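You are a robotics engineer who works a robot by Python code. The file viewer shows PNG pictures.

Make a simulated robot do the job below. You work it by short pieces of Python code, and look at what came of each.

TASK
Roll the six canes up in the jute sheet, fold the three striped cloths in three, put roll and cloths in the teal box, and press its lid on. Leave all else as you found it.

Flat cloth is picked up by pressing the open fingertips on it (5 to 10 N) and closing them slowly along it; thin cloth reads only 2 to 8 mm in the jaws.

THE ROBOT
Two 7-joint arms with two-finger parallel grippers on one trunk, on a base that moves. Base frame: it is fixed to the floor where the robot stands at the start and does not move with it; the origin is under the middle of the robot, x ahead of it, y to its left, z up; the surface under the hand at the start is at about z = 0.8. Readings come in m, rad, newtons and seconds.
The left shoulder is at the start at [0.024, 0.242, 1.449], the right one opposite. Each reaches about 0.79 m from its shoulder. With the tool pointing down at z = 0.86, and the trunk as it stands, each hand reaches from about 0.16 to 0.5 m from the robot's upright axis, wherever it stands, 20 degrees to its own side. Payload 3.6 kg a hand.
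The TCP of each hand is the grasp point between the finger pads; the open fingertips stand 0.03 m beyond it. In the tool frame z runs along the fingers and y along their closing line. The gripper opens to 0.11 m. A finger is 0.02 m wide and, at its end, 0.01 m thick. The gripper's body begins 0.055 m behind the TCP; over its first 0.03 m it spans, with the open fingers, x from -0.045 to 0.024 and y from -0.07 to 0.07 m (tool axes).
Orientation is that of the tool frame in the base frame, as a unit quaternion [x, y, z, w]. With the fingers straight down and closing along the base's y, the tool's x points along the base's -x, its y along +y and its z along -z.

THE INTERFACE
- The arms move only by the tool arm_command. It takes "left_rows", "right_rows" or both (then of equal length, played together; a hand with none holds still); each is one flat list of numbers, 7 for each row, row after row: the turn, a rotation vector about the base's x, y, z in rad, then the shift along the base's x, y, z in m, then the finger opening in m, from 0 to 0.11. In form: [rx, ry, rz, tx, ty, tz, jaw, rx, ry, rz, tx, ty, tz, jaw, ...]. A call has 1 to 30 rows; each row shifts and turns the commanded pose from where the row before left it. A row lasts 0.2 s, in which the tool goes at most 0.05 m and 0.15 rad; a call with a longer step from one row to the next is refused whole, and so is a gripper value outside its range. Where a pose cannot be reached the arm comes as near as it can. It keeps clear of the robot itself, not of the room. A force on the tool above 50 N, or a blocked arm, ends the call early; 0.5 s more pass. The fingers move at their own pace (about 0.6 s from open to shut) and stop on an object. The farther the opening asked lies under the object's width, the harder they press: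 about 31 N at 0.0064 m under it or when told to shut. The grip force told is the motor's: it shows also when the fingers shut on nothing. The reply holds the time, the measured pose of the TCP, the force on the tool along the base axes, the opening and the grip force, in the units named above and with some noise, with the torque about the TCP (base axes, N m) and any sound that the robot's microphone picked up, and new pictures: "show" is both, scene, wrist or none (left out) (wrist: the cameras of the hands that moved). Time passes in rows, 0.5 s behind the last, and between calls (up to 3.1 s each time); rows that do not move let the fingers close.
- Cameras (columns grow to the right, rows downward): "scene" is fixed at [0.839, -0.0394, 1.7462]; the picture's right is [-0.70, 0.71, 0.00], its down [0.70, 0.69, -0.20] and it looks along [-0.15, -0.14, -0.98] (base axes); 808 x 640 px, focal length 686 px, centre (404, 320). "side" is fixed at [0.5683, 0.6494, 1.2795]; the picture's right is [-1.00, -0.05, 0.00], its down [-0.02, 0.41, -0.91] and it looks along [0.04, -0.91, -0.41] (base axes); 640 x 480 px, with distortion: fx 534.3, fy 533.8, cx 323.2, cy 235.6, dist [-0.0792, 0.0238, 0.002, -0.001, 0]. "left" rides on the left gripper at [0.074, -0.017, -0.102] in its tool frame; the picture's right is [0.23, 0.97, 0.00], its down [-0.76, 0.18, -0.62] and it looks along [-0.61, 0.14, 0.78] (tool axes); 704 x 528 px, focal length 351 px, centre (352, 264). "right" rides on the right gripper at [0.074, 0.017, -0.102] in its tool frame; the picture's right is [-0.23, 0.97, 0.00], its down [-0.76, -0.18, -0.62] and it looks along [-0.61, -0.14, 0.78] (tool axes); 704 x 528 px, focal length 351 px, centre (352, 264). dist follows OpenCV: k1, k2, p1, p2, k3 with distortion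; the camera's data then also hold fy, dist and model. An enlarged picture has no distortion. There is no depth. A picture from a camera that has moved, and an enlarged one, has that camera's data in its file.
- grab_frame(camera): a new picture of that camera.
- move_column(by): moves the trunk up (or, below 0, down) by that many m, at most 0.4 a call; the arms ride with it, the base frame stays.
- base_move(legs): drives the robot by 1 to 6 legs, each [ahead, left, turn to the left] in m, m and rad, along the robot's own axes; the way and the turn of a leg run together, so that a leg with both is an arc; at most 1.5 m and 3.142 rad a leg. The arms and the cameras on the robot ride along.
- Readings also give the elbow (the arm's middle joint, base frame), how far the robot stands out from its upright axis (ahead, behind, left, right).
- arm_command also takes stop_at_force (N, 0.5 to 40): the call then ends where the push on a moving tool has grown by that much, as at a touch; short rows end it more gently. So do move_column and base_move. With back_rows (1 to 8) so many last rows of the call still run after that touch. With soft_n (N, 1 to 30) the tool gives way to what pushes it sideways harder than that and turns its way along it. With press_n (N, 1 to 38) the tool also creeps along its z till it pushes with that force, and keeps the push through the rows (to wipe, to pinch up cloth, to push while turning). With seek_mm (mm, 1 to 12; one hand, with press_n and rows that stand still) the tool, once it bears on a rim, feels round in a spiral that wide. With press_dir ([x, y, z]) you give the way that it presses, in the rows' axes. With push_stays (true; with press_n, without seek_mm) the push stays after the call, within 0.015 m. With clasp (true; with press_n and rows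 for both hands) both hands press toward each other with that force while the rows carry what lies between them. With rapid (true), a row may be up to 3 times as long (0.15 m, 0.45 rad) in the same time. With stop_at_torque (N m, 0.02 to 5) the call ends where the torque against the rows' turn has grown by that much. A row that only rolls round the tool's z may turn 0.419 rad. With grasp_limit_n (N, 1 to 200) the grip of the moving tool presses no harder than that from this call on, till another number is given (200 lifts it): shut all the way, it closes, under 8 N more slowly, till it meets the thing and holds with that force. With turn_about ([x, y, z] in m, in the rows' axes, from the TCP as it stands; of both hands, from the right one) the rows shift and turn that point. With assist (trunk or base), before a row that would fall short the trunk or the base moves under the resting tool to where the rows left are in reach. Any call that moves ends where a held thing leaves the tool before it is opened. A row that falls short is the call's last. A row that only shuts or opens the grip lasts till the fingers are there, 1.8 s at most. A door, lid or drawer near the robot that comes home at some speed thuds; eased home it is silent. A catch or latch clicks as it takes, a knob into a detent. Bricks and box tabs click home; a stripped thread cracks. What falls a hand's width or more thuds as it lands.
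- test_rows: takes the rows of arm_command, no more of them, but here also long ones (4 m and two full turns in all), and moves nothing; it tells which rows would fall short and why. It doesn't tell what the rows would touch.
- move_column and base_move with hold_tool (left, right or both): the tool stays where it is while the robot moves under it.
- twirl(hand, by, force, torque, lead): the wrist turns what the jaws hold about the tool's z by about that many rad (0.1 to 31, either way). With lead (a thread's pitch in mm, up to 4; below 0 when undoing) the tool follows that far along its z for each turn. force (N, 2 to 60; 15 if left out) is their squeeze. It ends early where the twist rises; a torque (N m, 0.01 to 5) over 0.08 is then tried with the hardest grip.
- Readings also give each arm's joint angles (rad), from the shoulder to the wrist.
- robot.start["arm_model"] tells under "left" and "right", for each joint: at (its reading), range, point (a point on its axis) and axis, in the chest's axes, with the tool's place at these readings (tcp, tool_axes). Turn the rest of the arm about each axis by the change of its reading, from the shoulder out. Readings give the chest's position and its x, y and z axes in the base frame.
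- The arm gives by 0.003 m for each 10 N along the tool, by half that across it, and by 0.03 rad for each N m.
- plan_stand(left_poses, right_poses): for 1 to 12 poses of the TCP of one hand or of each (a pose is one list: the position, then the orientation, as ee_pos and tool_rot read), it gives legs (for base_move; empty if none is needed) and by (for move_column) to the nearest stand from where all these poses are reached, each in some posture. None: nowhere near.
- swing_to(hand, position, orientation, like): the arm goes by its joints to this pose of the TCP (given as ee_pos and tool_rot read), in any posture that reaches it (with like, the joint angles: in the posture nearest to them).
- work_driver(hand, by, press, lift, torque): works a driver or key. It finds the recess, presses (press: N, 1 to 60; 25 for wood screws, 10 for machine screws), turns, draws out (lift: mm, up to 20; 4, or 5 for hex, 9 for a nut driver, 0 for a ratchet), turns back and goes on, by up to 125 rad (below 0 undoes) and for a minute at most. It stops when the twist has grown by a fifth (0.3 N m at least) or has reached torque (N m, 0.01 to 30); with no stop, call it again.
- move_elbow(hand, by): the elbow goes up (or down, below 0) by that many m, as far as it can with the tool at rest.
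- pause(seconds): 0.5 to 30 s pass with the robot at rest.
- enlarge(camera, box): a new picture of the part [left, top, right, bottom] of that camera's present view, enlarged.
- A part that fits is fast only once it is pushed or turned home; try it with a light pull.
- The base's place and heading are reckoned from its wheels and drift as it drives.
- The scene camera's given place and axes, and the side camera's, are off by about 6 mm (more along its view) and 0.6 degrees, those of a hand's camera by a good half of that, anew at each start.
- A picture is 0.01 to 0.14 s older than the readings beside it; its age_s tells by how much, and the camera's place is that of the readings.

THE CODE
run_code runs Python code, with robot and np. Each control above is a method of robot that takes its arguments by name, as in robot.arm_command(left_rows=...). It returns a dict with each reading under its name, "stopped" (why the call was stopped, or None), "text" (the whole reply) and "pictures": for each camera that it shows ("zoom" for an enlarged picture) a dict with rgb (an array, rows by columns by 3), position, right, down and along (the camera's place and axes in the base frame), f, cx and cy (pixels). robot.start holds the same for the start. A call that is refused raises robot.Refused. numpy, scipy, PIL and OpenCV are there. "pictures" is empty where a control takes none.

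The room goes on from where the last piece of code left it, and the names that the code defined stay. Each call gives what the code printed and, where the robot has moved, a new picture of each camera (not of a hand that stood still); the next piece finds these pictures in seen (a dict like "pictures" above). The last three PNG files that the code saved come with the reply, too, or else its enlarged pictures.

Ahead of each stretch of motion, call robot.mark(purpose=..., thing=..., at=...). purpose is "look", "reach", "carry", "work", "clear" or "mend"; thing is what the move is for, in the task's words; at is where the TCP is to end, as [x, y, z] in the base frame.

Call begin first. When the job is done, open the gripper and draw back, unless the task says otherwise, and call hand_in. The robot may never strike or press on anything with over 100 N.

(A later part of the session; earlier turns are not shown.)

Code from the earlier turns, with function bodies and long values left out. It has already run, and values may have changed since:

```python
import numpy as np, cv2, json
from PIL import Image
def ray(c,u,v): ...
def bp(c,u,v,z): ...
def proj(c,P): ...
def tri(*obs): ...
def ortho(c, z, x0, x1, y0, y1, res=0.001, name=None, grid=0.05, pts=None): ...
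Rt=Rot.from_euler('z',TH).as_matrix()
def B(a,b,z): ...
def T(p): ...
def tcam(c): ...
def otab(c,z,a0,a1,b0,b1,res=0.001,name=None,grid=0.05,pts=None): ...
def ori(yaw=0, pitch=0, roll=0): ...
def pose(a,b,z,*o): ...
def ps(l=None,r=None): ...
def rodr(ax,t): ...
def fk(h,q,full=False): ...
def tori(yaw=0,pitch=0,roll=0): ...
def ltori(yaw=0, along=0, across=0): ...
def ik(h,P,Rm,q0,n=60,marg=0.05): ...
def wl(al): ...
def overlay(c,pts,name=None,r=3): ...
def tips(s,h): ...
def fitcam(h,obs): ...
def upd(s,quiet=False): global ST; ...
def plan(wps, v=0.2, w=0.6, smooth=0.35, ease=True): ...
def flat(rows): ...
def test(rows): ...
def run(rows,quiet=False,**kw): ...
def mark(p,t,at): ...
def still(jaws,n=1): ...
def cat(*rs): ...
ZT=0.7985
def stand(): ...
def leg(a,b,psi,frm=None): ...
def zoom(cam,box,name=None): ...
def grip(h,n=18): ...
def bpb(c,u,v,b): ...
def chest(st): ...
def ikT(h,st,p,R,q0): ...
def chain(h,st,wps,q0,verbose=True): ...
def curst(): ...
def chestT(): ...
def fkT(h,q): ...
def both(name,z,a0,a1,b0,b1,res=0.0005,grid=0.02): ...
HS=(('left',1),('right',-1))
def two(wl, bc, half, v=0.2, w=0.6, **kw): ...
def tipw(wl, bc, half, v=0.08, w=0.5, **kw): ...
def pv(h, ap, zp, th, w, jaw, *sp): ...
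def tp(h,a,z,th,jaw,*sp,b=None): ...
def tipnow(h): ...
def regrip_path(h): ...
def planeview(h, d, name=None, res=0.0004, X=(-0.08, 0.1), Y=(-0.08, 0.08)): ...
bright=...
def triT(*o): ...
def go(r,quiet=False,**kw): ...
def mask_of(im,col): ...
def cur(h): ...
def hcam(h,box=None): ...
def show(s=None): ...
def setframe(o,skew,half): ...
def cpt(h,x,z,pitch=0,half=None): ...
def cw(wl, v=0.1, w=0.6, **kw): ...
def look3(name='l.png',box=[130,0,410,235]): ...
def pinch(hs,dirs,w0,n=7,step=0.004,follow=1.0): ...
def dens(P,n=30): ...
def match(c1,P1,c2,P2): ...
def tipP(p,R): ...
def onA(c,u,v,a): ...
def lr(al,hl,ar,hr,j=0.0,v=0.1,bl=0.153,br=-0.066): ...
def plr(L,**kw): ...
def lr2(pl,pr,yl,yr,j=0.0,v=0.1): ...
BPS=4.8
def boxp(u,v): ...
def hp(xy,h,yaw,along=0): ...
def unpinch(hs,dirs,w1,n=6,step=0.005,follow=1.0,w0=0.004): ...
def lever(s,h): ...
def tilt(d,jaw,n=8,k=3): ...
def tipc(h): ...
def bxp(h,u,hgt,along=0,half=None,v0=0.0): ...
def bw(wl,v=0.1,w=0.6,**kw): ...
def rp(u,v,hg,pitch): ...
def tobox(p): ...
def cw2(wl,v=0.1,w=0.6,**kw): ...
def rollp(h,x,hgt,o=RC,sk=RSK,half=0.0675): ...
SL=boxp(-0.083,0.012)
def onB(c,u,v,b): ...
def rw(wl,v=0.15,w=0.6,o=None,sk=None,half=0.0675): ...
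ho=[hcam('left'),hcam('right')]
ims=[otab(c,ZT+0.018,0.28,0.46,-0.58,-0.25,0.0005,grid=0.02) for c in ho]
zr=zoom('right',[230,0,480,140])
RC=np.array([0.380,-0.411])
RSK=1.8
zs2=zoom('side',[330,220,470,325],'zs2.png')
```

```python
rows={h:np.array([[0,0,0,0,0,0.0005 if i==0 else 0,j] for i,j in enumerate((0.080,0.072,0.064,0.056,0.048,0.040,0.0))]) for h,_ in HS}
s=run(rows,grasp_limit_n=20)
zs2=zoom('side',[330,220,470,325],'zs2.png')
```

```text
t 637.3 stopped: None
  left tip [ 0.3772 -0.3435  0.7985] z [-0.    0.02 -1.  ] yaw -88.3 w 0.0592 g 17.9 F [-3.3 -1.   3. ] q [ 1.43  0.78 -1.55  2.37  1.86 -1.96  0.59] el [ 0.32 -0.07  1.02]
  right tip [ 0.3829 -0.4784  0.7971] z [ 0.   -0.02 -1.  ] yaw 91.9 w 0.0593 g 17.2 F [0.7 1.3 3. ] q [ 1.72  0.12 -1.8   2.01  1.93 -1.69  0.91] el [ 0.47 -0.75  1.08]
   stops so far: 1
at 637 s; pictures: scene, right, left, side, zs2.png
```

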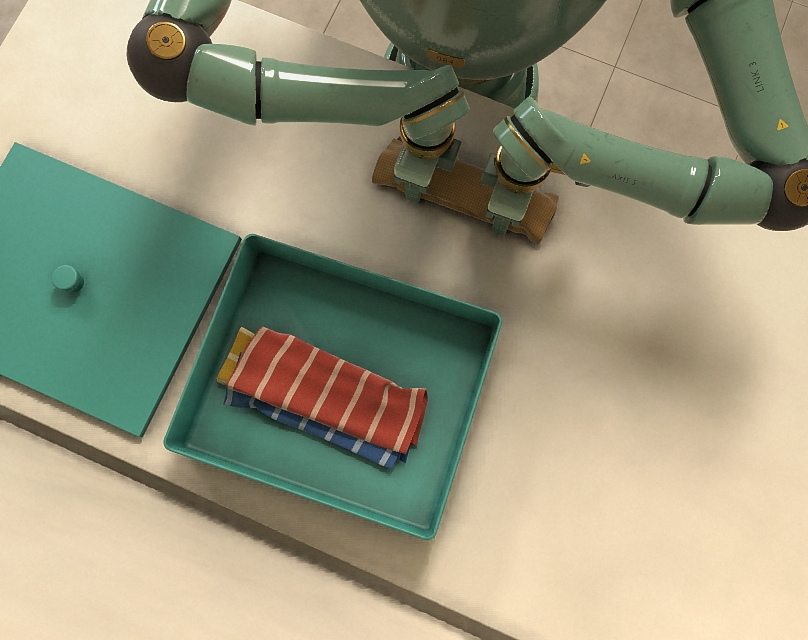

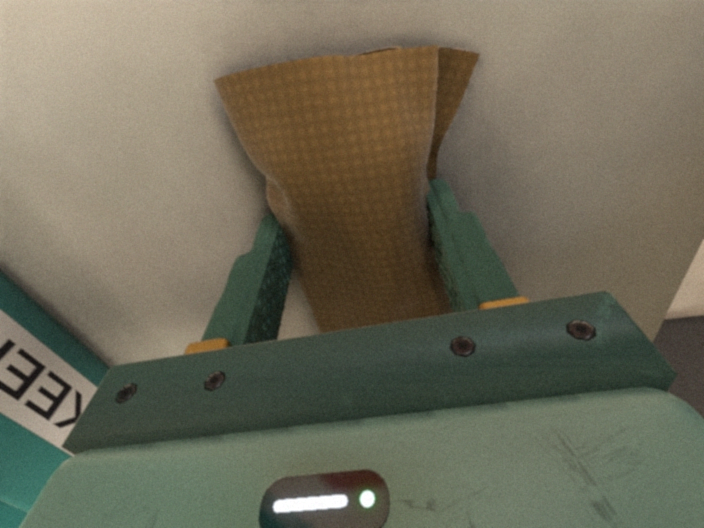

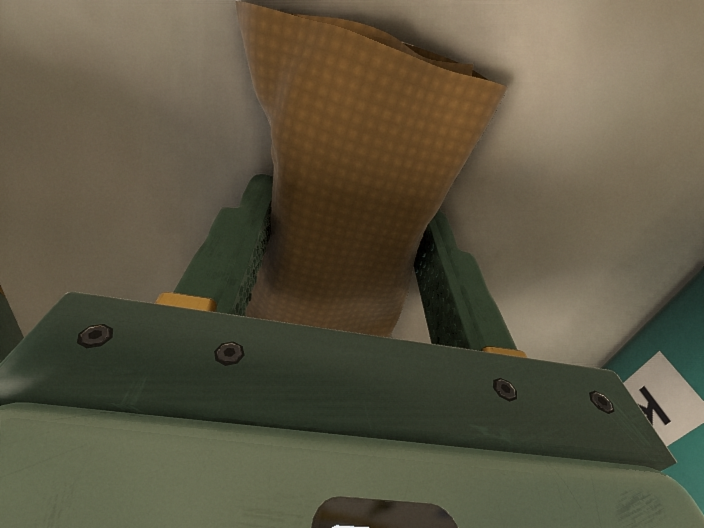

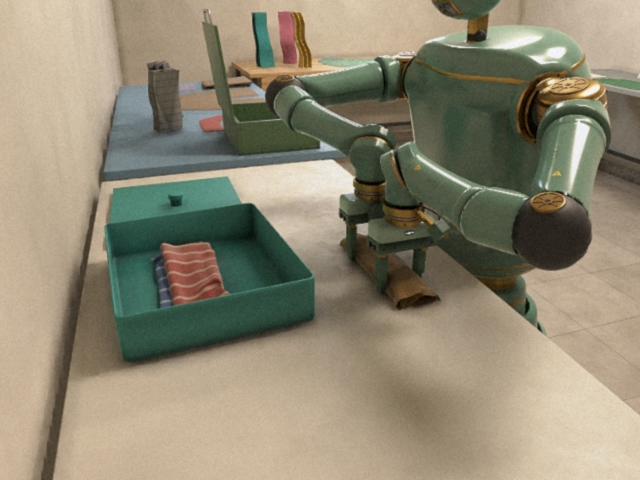

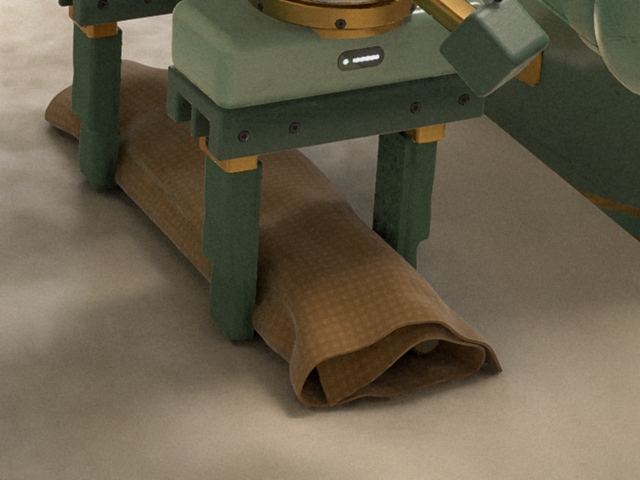

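```python
mark('carry','roll',rollp('left',0,0.008,SL,BPS)[0])
rows={h:np.array([[0,0,0,0,0,0.001,0.0]]*8+[[0,0,0,0,0,0,0.0]]*4) for h,_ in HS}
s=run(rows)
zs2=zoom('side',[330,220,470,325],'zs2.png')
```

```text
t 640.0 stopped: None
  left tip [ 0.3777 -0.3438  0.8058] z [-0.    0.02 -1.  ] yaw -88.4 w 0.0591 g 18.2 F [-2.8 -0.6 -0.2] q [ 1.45  0.78 -1.54  2.38  1.89 -1.97  0.6 ] el [ 0.32 -0.07  1.03]
  right tip [ 0.3827 -0.4786  0.8049] z [ 0.   -0.02 -1.  ] yaw 91.7 w 0.0592 g 17.9 F [ 1.9  1.  -1. ] q [ 1.74  0.12 -1.79  2.02  1.95 -1.7   0.92] el [ 0.47 -0.75  1.09]
   stops so far: 1
at 640 s; pictures: scene, right, left, side, zs2.png
```

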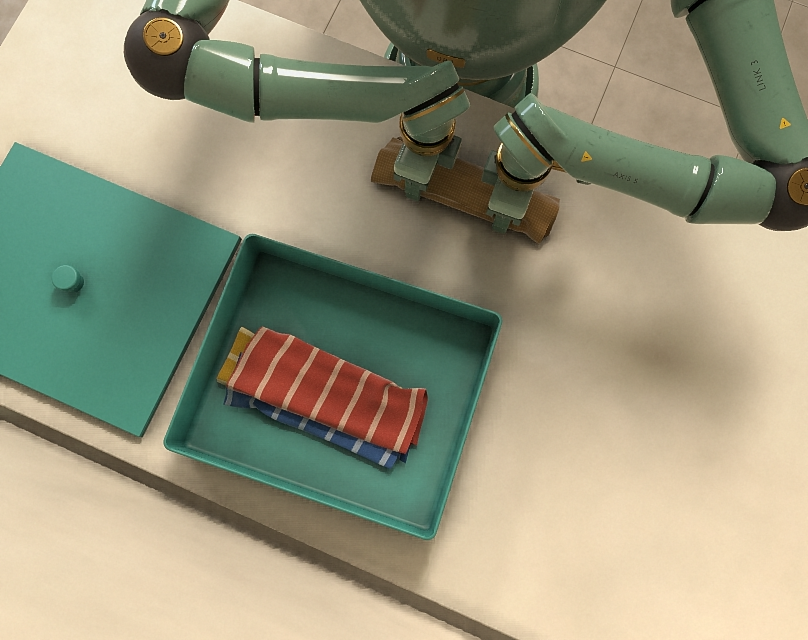

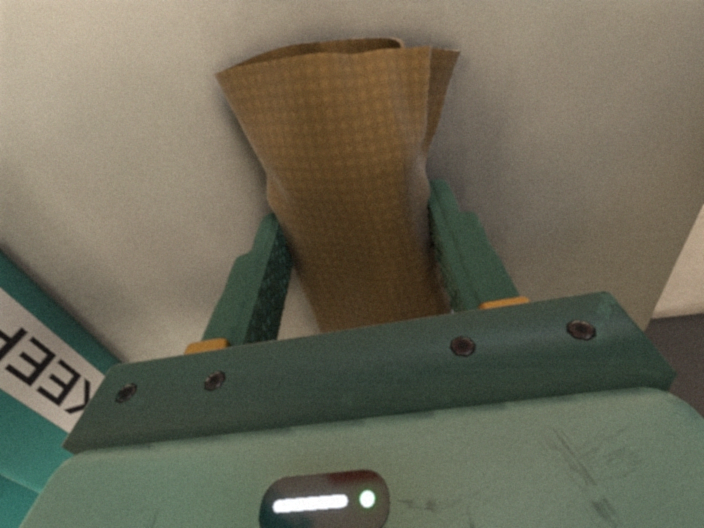

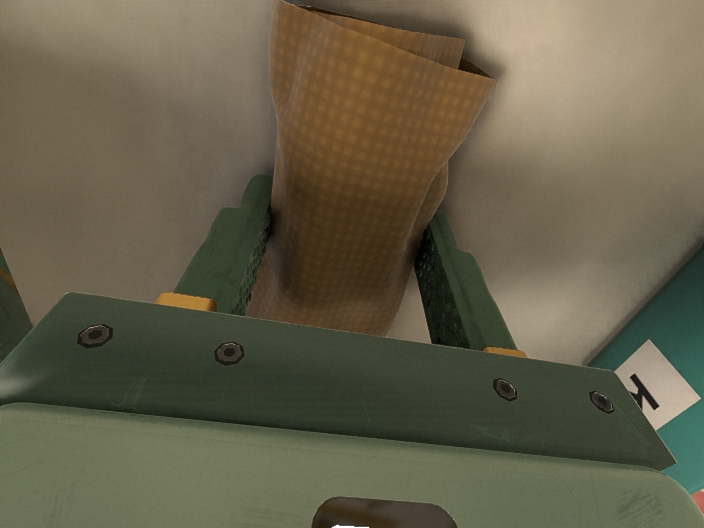

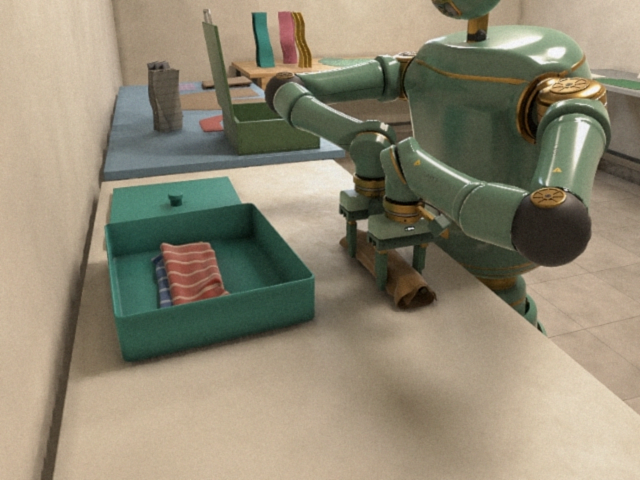

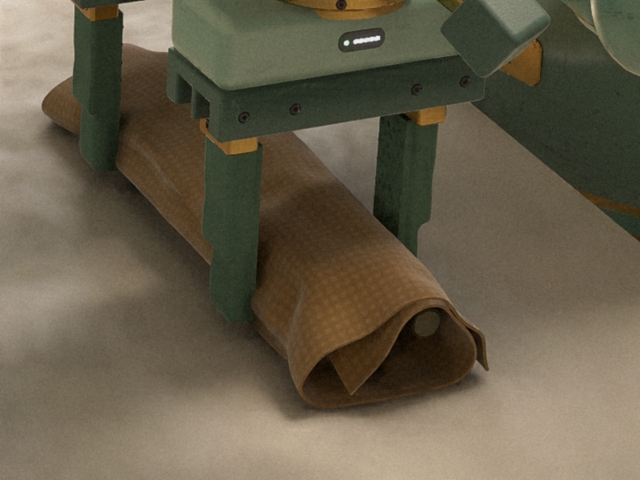

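```python
DZ={'left':0.0005,'right':-0.0005}; DX={'left':-0.0008,'right':0.0008}
def rw2(wl,v=0.1,w=0.3):
    W={}
    for h,_ in HS:
        L=[]
        for x in wl:
            p,R=rollp(h,DX[h],x[2]+DZ[h],np.array(x[0]),x[1]); L.append((p,R,x[3])+tuple(x[4:]))
        W[h]=L
    return plan(W,v,w,smooth=0.5)
s=go(rw2([(RC+[0.004,0],RSK,0.032,0.0,0.03)]))
zs2=zoom('side',[325,205,475,318],'zs2.png')
```

```text
t 645.3 stopped: None
  left tip [ 0.381  -0.3432  0.8312] z [ 0.    0.03 -1.  ] yaw -88.3 w 0.0591 g 17.5 F [ 2.1 -0.5  0.5] q [ 1.54  0.77 -1.54  2.39  2.   -2.    0.64] el [ 0.33 -0.07  1.05]
  right tip [ 0.3868 -0.4782  0.8296] z [ 0.   -0.02 -1.  ] yaw 91.7 w 0.0592 g 17.0 F [ 2.8  0.9 -1. ] q [ 1.8   0.13 -1.76  2.02  2.03 -1.71  0.91] el [ 0.47 -0.76  1.11]
   stops so far: 1
at 645 s; pictures: scene, right, left, side, zs2.png
```

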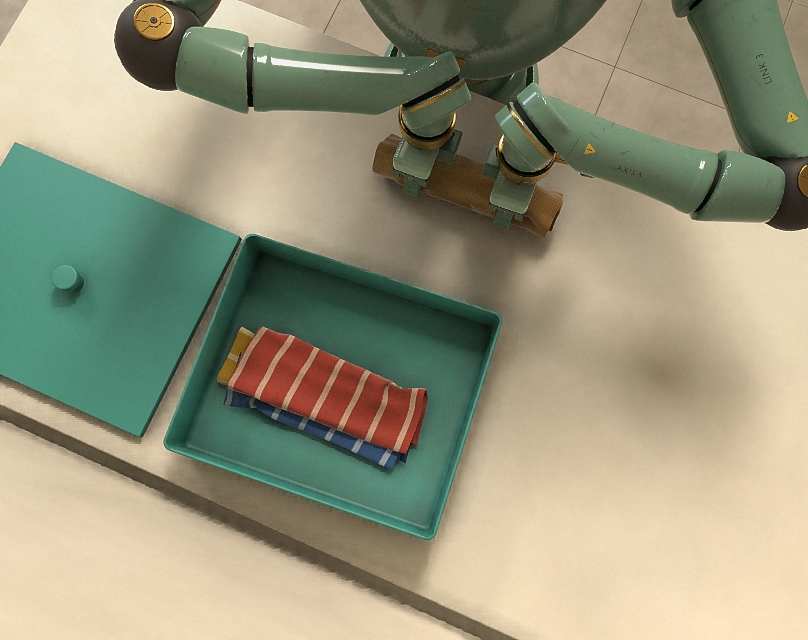

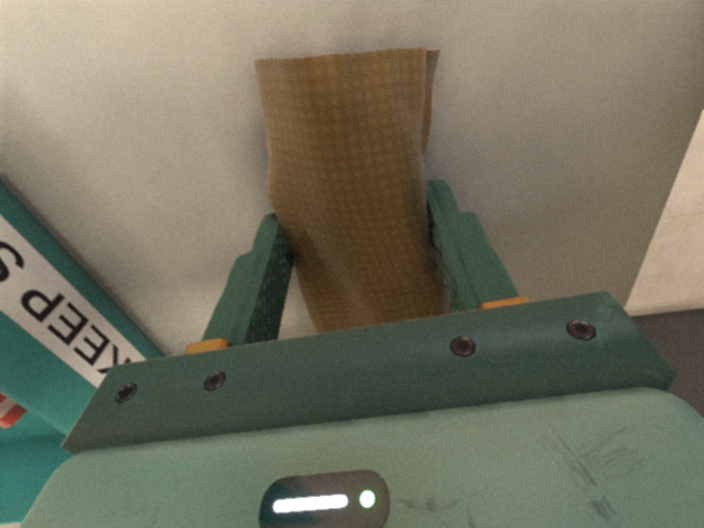

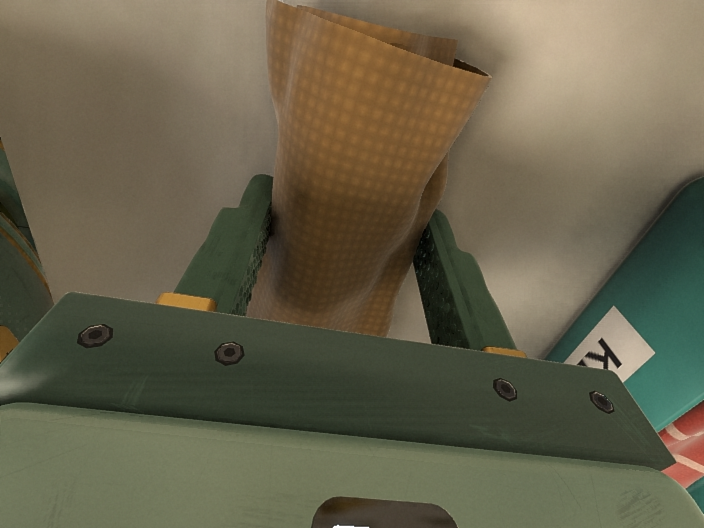

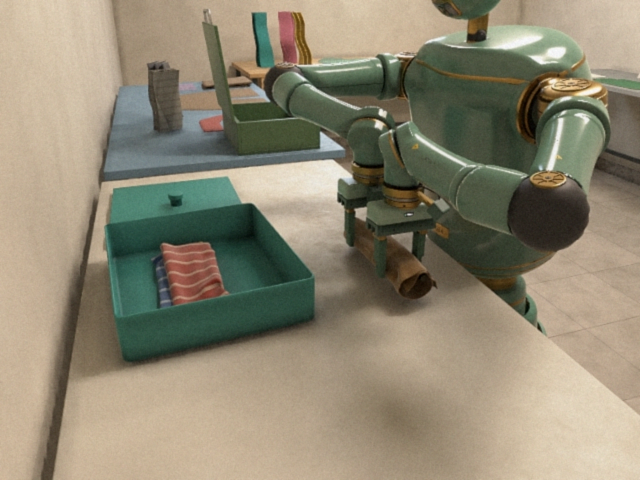

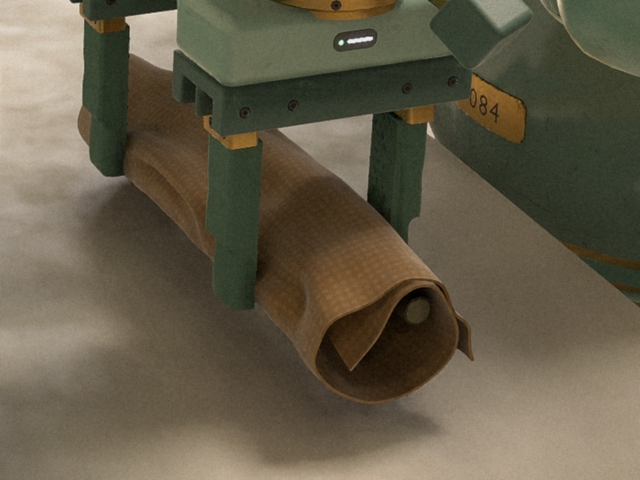

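```python
print(onB(zs2,375,403,-0.28)-[0,0,ZT], onB(zs2,472,360,-0.28)-[0,0,ZT], onB(zs2,418,310,-0.29)-[0,0,ZT])
SL=boxp(-0.083,0.012)
r=rw2([(RC+[0.025,-0.004],2.0,0.075,0.0,0.07),(RC+[0.075,-0.012],2.6,0.118,0.0,0.09),(boxp(-0.11,0.015),4.4,0.118,0.0,0.1),(boxp(-0.082,0.012),BPS,0.10,0.0,0.07),(boxp(-0.079,0.012),BPS,0.062,0.0,0.06)])
print(len(r['left']))
s=go(r)
z=zoom('scene',[200,220,520,480],'z.png'); zs=zoom('side',[140,170,340,320],'zs.png')
```

```text
[ 0.378 -0.28   0.015] [ 0.3359 -0.28    0.0269] [ 0.3565 -0.29    0.048 ]
23
t 653.6 stopped: None
  left tip [ 0.6233 -0.3875  0.8611] z [-0.    0.02 -1.  ] yaw -85.4 w 0.0593 g 19.0 F [-0.8 -3.9 -0.9] q [ 1.61  0.29 -1.36  1.28  2.05 -2.08  0.08] el [ 0.41 -0.2   1.06]
  right tip [ 0.6357 -0.5205  0.8599] z [ 0.   -0.02 -1.  ] yaw 95.1 w 0.0594 g 18.5 F [-0.8  5.1 -0.2] q [ 1.74  0.18 -1.56  1.18  2.12 -1.91  0.05] el [ 0.47 -0.77  1.09]
   stops so far: 1
at 654 s; pictures: scene, right, left, side, z.png, zs.png
```

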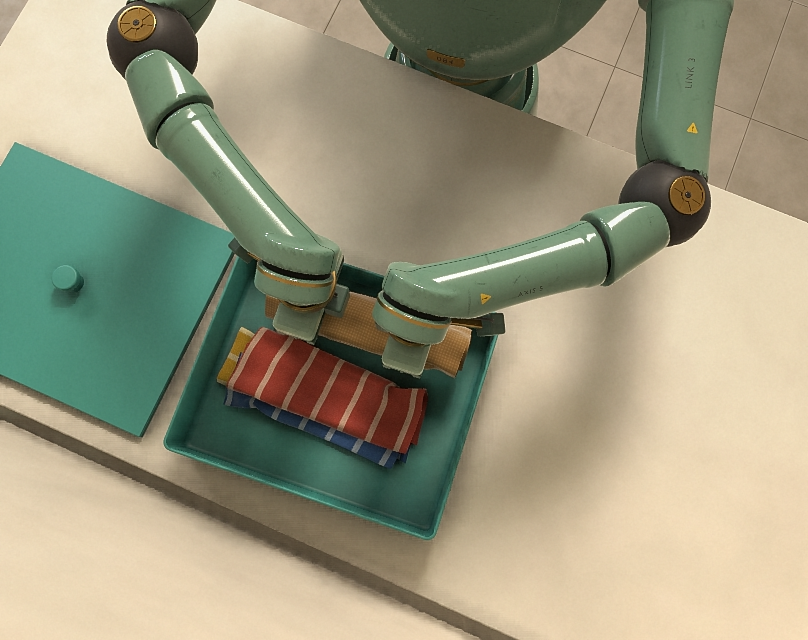

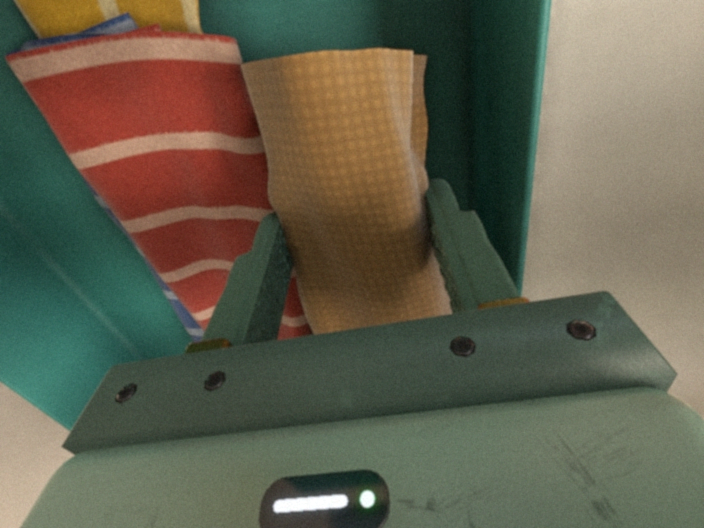

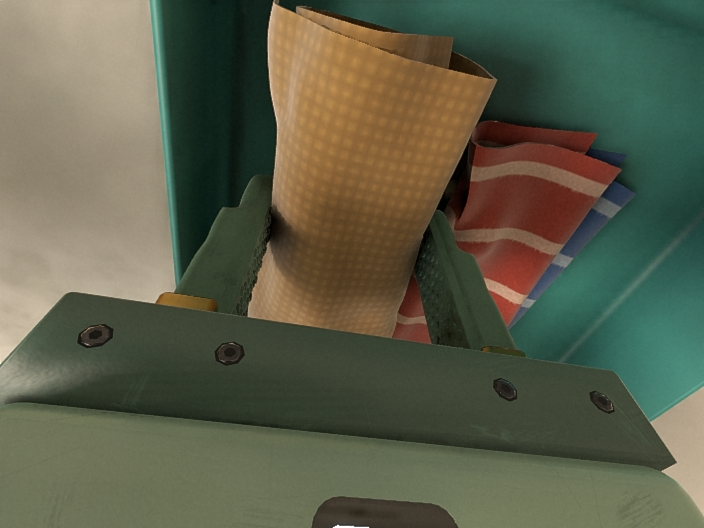

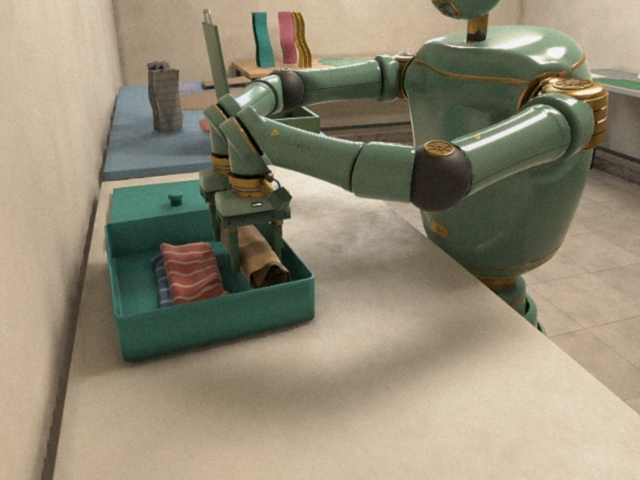

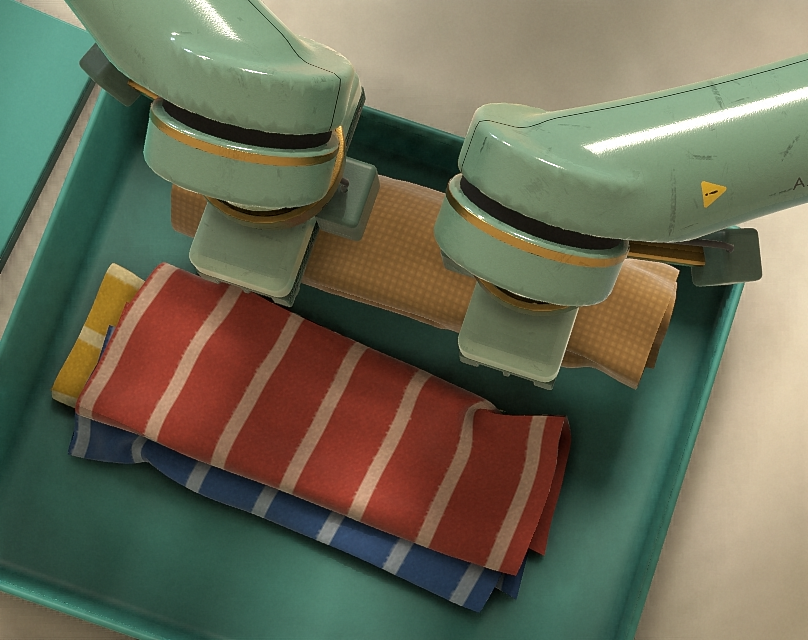

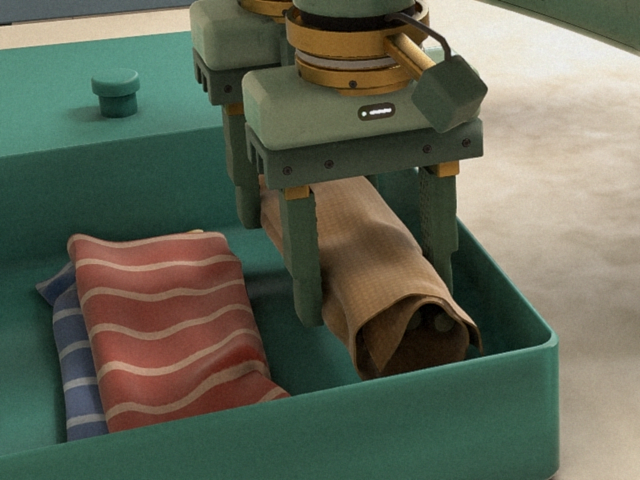

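```python
s=go(rw2([(boxp(-0.081,0.012),BPS,0.03,0.0,0.05),(boxp(-0.084,0.012),BPS,0.013,0.0,0.03)]),quiet=True)
s=go(rw2([(boxp(-0.086,0.012),BPS,0.004,0.0,0.012)]),stop_at_force=6)
zs=zoom('side',[140,170,340,320],'zs.png')
```

```text
t 661.9 stopped: stopped in row 7 (right hand): the force on the tool changed by as much as was asked; the commanded pose now lies on the row's line, as far along as the tool got
  left tip [ 0.6163 -0.3866  0.8043] z [-0.    0.02 -1.  ] yaw -85.1 w 0.0592 g 18.8 F [-1.  -2.7  0.6] q [ 1.5   0.29 -1.37  1.28  1.91 -1.97  0.02] el [ 0.4  -0.2   1.03]
  right tip [ 0.6298 -0.5202  0.8057] z [ 0.01 -0.03 -1.  ] yaw 94.8 w 0.0592 g 17.6 F [-0.3  4.3  0.5] q [ 1.64  0.17 -1.58  1.18  2.   -1.82  0.02] el [ 0.46 -0.77  1.06]
   stops so far: 1 | stopped in row 7 (right hand): the force on the tool changed by as much as was asked; the commanded pose now lies on the row's line, as far along as the tool got
at 662 s; pictures: scene, right, left, side, zs.png
```

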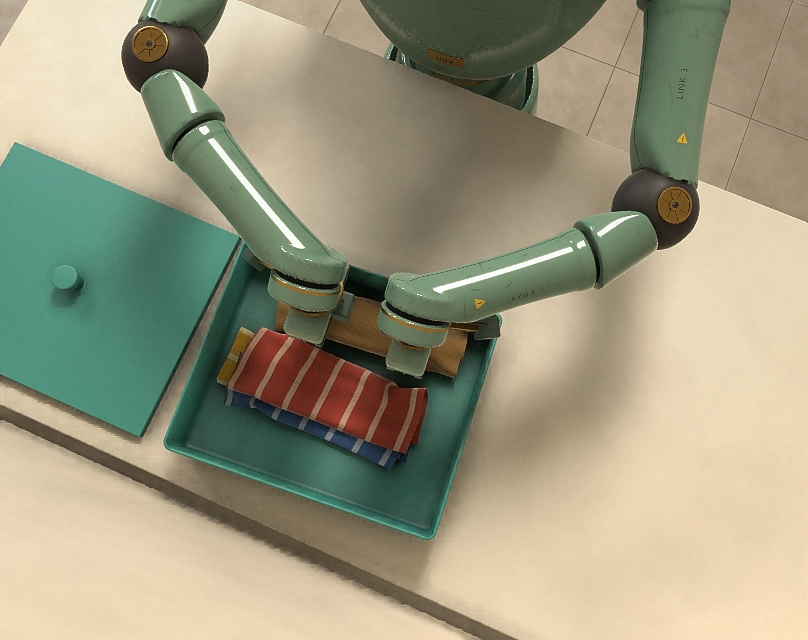

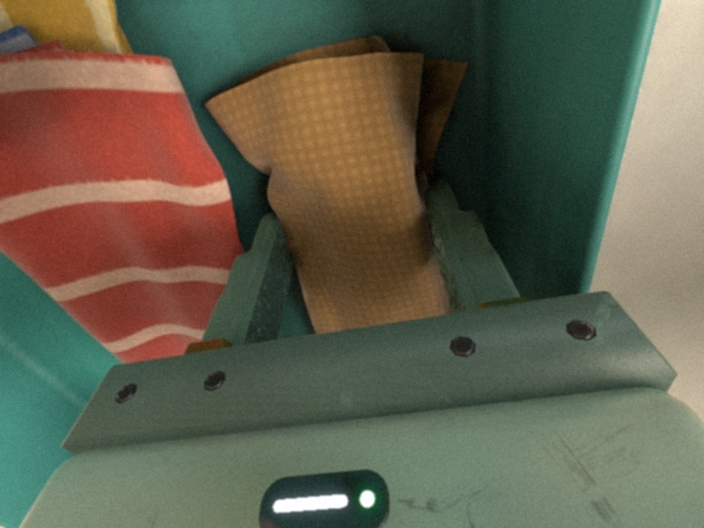

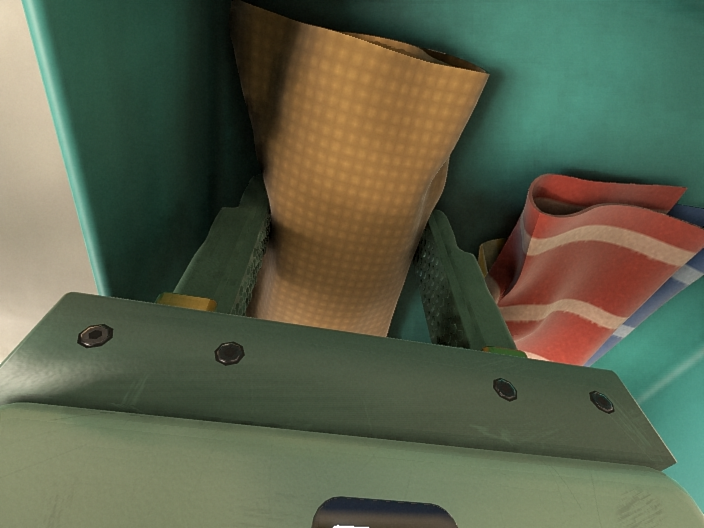

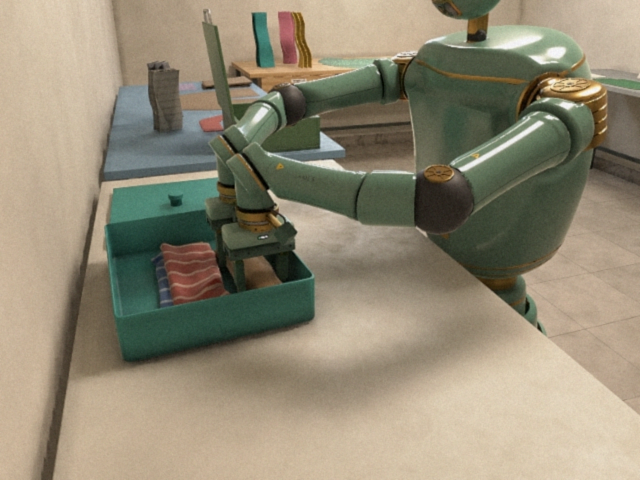

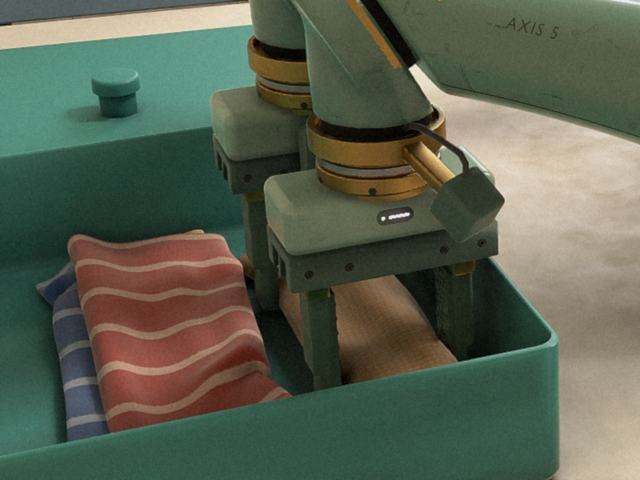

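```python
mark('clear','roll',rollp('left',0,0.14,SL,BPS)[0])
s=run({h:np.array([[0,0,0,0,0,0,j] for j in (0.062,0.066,0.070,0.075)]) for h,_ in HS},grasp_limit_n=200,quiet=True)
s=go(rw2([(boxp(-0.086,0.012),BPS,0.02,0.076,0.04),(boxp(-0.085,0.012),BPS,0.05,0.078,0.07),(boxp(-0.085,0.012),BPS,0.11,0.078,0.12)]))
ho=[hcam('left'),hcam('right')]
ims=[otab(c,ZT+0.02,0.55,0.80,-0.64,-0.28,0.0005,grid=0.02) for c in ho]
Image.fromarray(np.hstack(ims)).save('oroll2.png')
zs=zoom('side',[140,170,340,320],'zs.png')
```

```text
t 666.8 stopped: None
  left tip [ 0.6179 -0.3851  0.9095] z [ 0.01  0.03 -1.  ] yaw -85.0 w 0.0777 g 0.1 F [-0.1 -0.1  0.6] q [ 1.72  0.31 -1.38  1.33  2.18 -2.15  0.17] el [ 0.41 -0.2   1.09]
  right tip [ 0.6297 -0.5216  0.9086] z [-0.   -0.03 -1.  ] yaw 94.8 w 0.078 g 0.1 F [-0.9  0.7 -0.1] q [ 1.83  0.18 -1.55  1.21  2.25 -2.01  0.12] el [ 0.47 -0.77  1.12]
   stops so far: 1
at 667 s; pictures: scene, right, left, side, oroll2.png, zs.png
```

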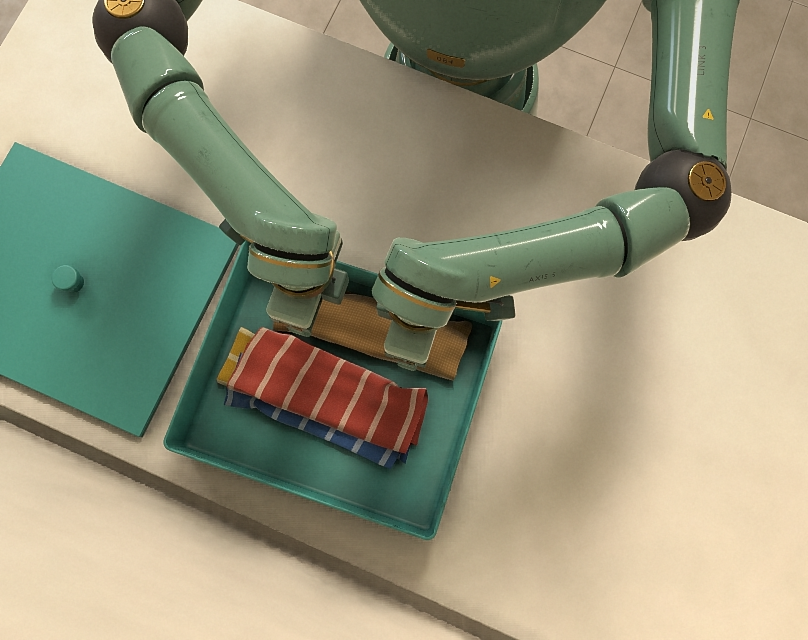

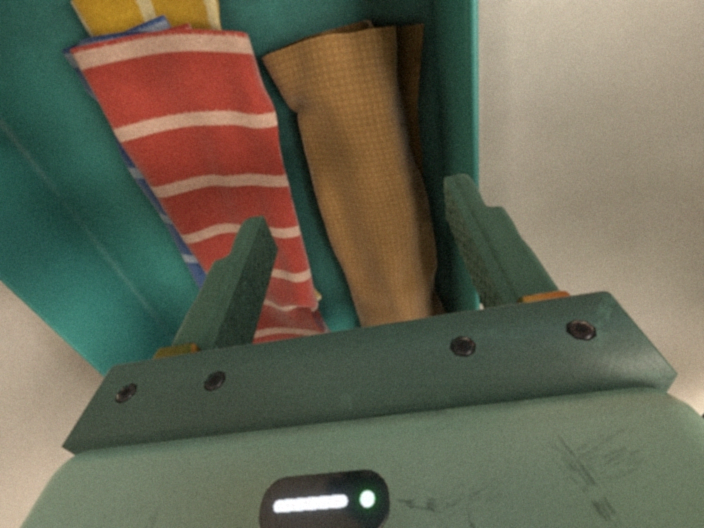

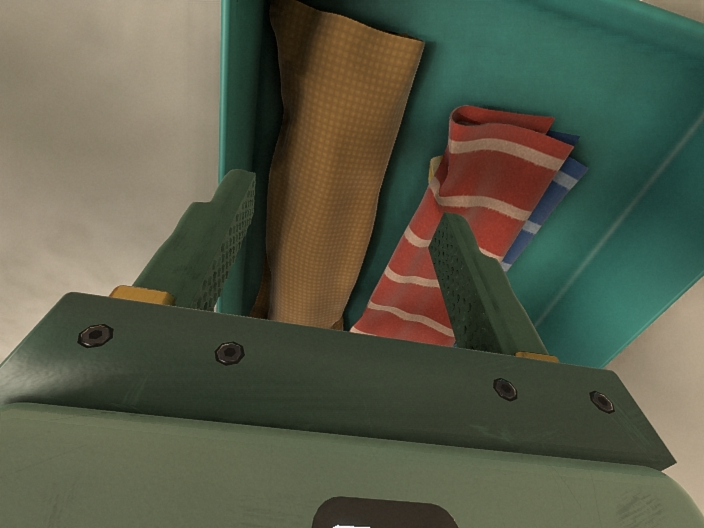

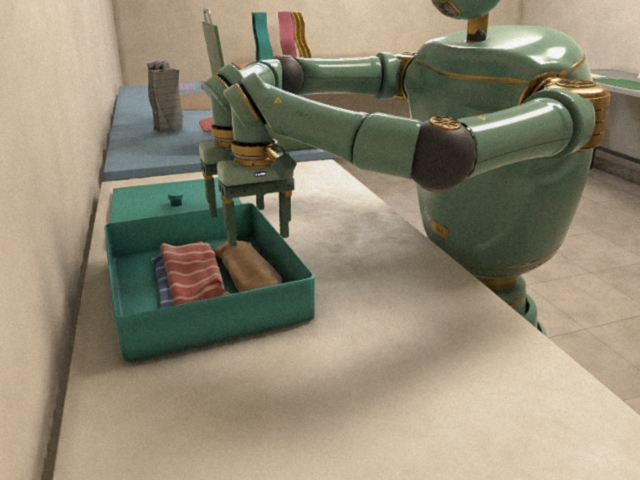

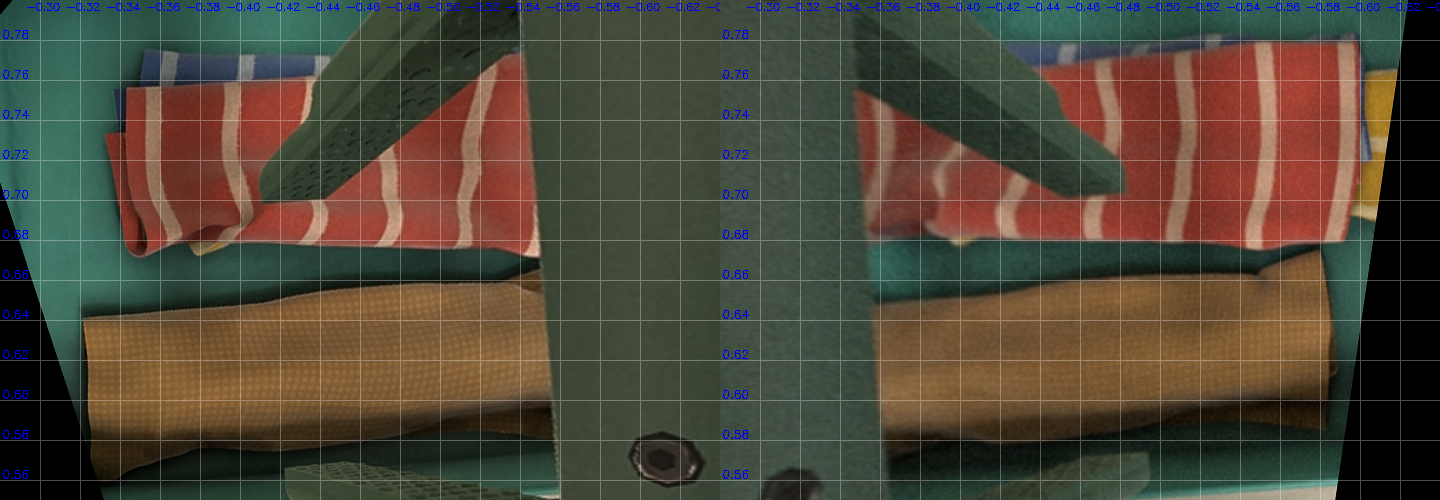

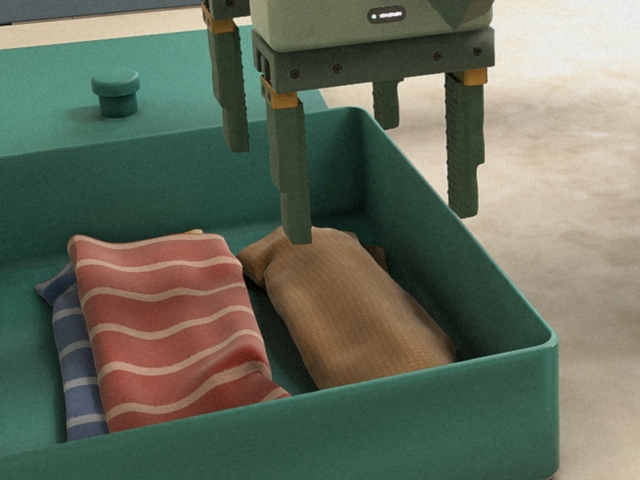

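```python
zl_=zoom('scene',[0,130,260,450],'lid1.png'); zk=zoom('scene',[30,245,110,315],'knob1.png'); zks=zoom('side',[145,178,205,223],'knob2.png')
```

```text
at 667 s; pictures: lid1.png, knob1.png, knob2.png
```

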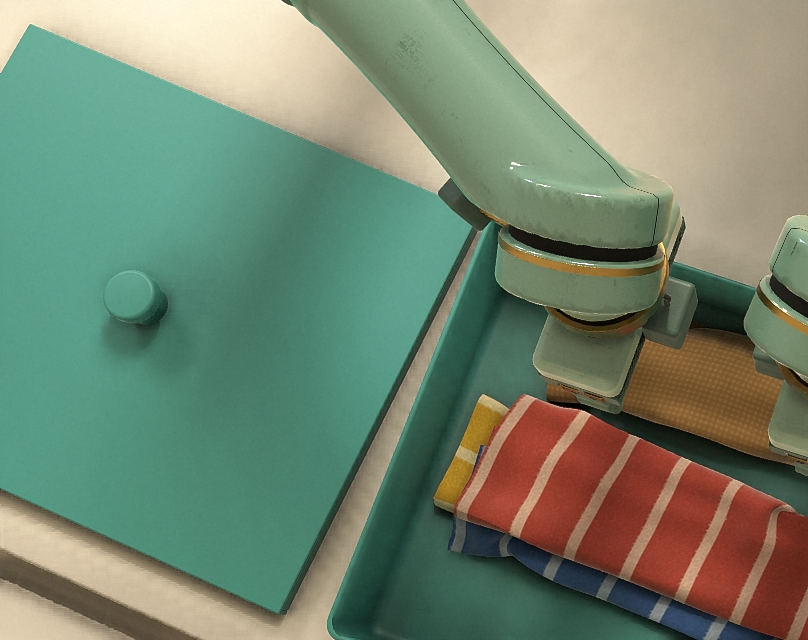

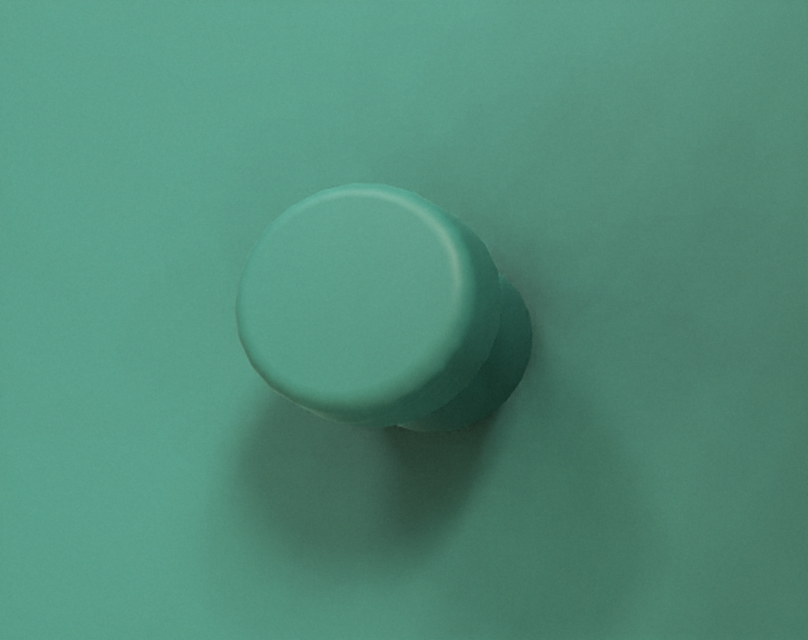

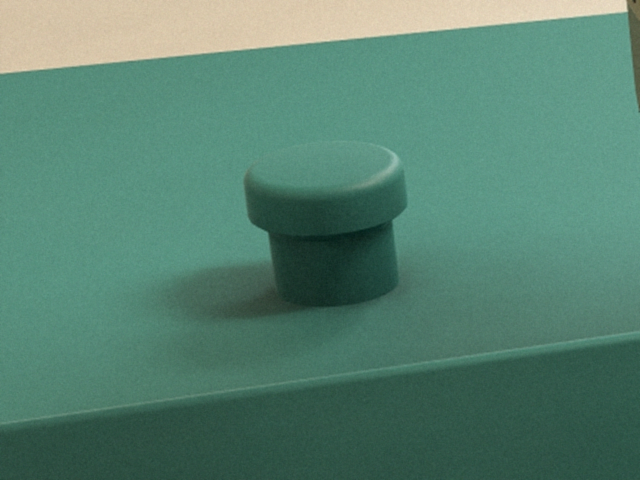

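```python
p,e=triT((zk,354,298),(zks,324,167)); print('knob top',p,e)
p,e=triT((zk,440,345),(zks,337,283)); print('knob foot',p,e)
zsl=zoom('side',[95,160,265,288],'lid2.png')
def dist(c,P): return np.dot(Rt@np.array(P)-np.array(c['position']),c['along'])
print('head dia',162*dist(zks,[0.723,-0.866,0.83])/zks['f'],'stem',125*dist(zks,[0.723,-0.866,0.83])/zks['f'],'mm/px',dist(zks,[0.723,-0.866,0.83])/zks['f'])
zb=zoom('scene',[140,200,540,560],'box1.png')
```

```text
knob top [ 0.7227 -0.8606  0.8438] [0.0021, 0.0021]
knob foot [ 0.7228 -0.8615  0.815 ] [0.0019, 0.0019]
head dia 0.037503483920500714 stem 0.028937873395448087 mm/px 0.00023150298716358467
at 667 s; pictures: lid2.png, box1.png
```

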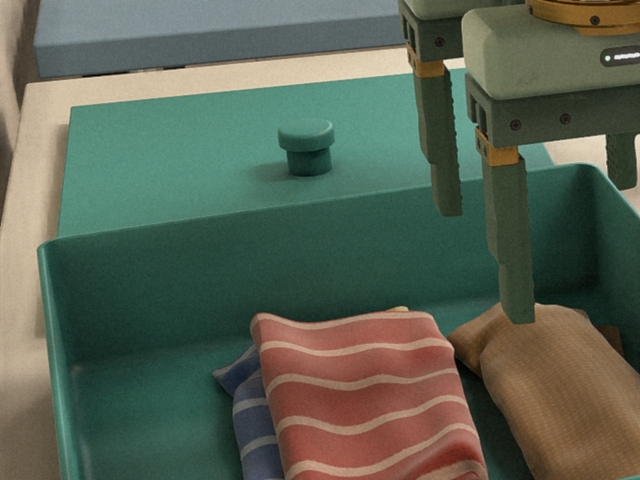

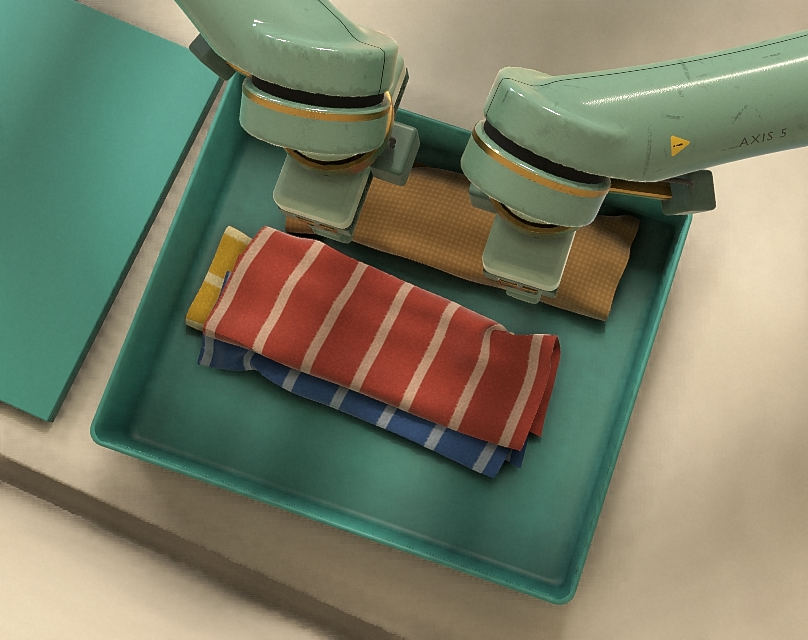

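```python
sc=robot.grab_frame(camera='scene')['pictures']['scene']
for zz in (0.811,0.815):
    A=T(bp(zl_,30,25,zz)); Bc=T(bp(zl_,281,613,zz)); C=T(bp(zl_,436,194,zz)); D=T(bp(zl_,474,228,zz)); E=T(bp(zl_,0,488,zz)); F=T(bp(zl_,0,72,zz))
    print(zz,'nearR',A.round(4),'farL',Bc.round(4),'mid',((A+Bc)/2).round(4),'near edge',C.round(4),'left edge',D.round(4),'far edge',E.round(4),'right edge',F.round(4))
    print('  angles',np.degrees(np.arctan2(-(C-A)[0],(C-A)[1])).round(2),np.degrees(np.arctan2((Bc-D)[1],(Bc-D)[0])).round(2),np.degrees(np.arctan2(-(Bc-E)[0],(Bc-E)[1])).round(2))
    print('  farR side',T(bp(zsl,71,106,zz)).round(4))
otab(zb,0.877,0.53,0.89,-0.68,-0.25,0.0004,'obox.png',grid=0.02)
zc=zoom('scene',[120,405,200,468],'corner.png')
```

```text
0.811 nearR [ 0.5715 -1.047   0.811 ] farL [ 0.8769 -0.6778  0.811 ] mid [ 0.7242 -0.8624  0.811 ] near edge [ 0.5703 -0.7145  0.811 ] left edge [ 0.5824 -0.6782  0.811 ] far edge [ 0.8782 -0.894   0.811 ] right edge [ 0.6125 -1.0485  0.811 ]
  angles 0.2 0.08 0.35
  farR side [ 0.8745 -1.0562  0.811 ]
0.815 nearR [ 0.5723 -1.044   0.815 ] farL [ 0.8764 -0.6764  0.815 ] mid [ 0.7244 -0.8602  0.815 ] near edge [ 0.5711 -0.7128  0.815 ] left edge [ 0.5832 -0.6768  0.815 ] far edge [ 0.8777 -0.8916  0.815 ] right edge [ 0.6131 -1.0455  0.815 ]
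  angles 0.2 0.08 0.35
  farR side [ 0.8736 -1.0438  0.815 ]
at 667 s; pictures: obox.png, corner.png
```

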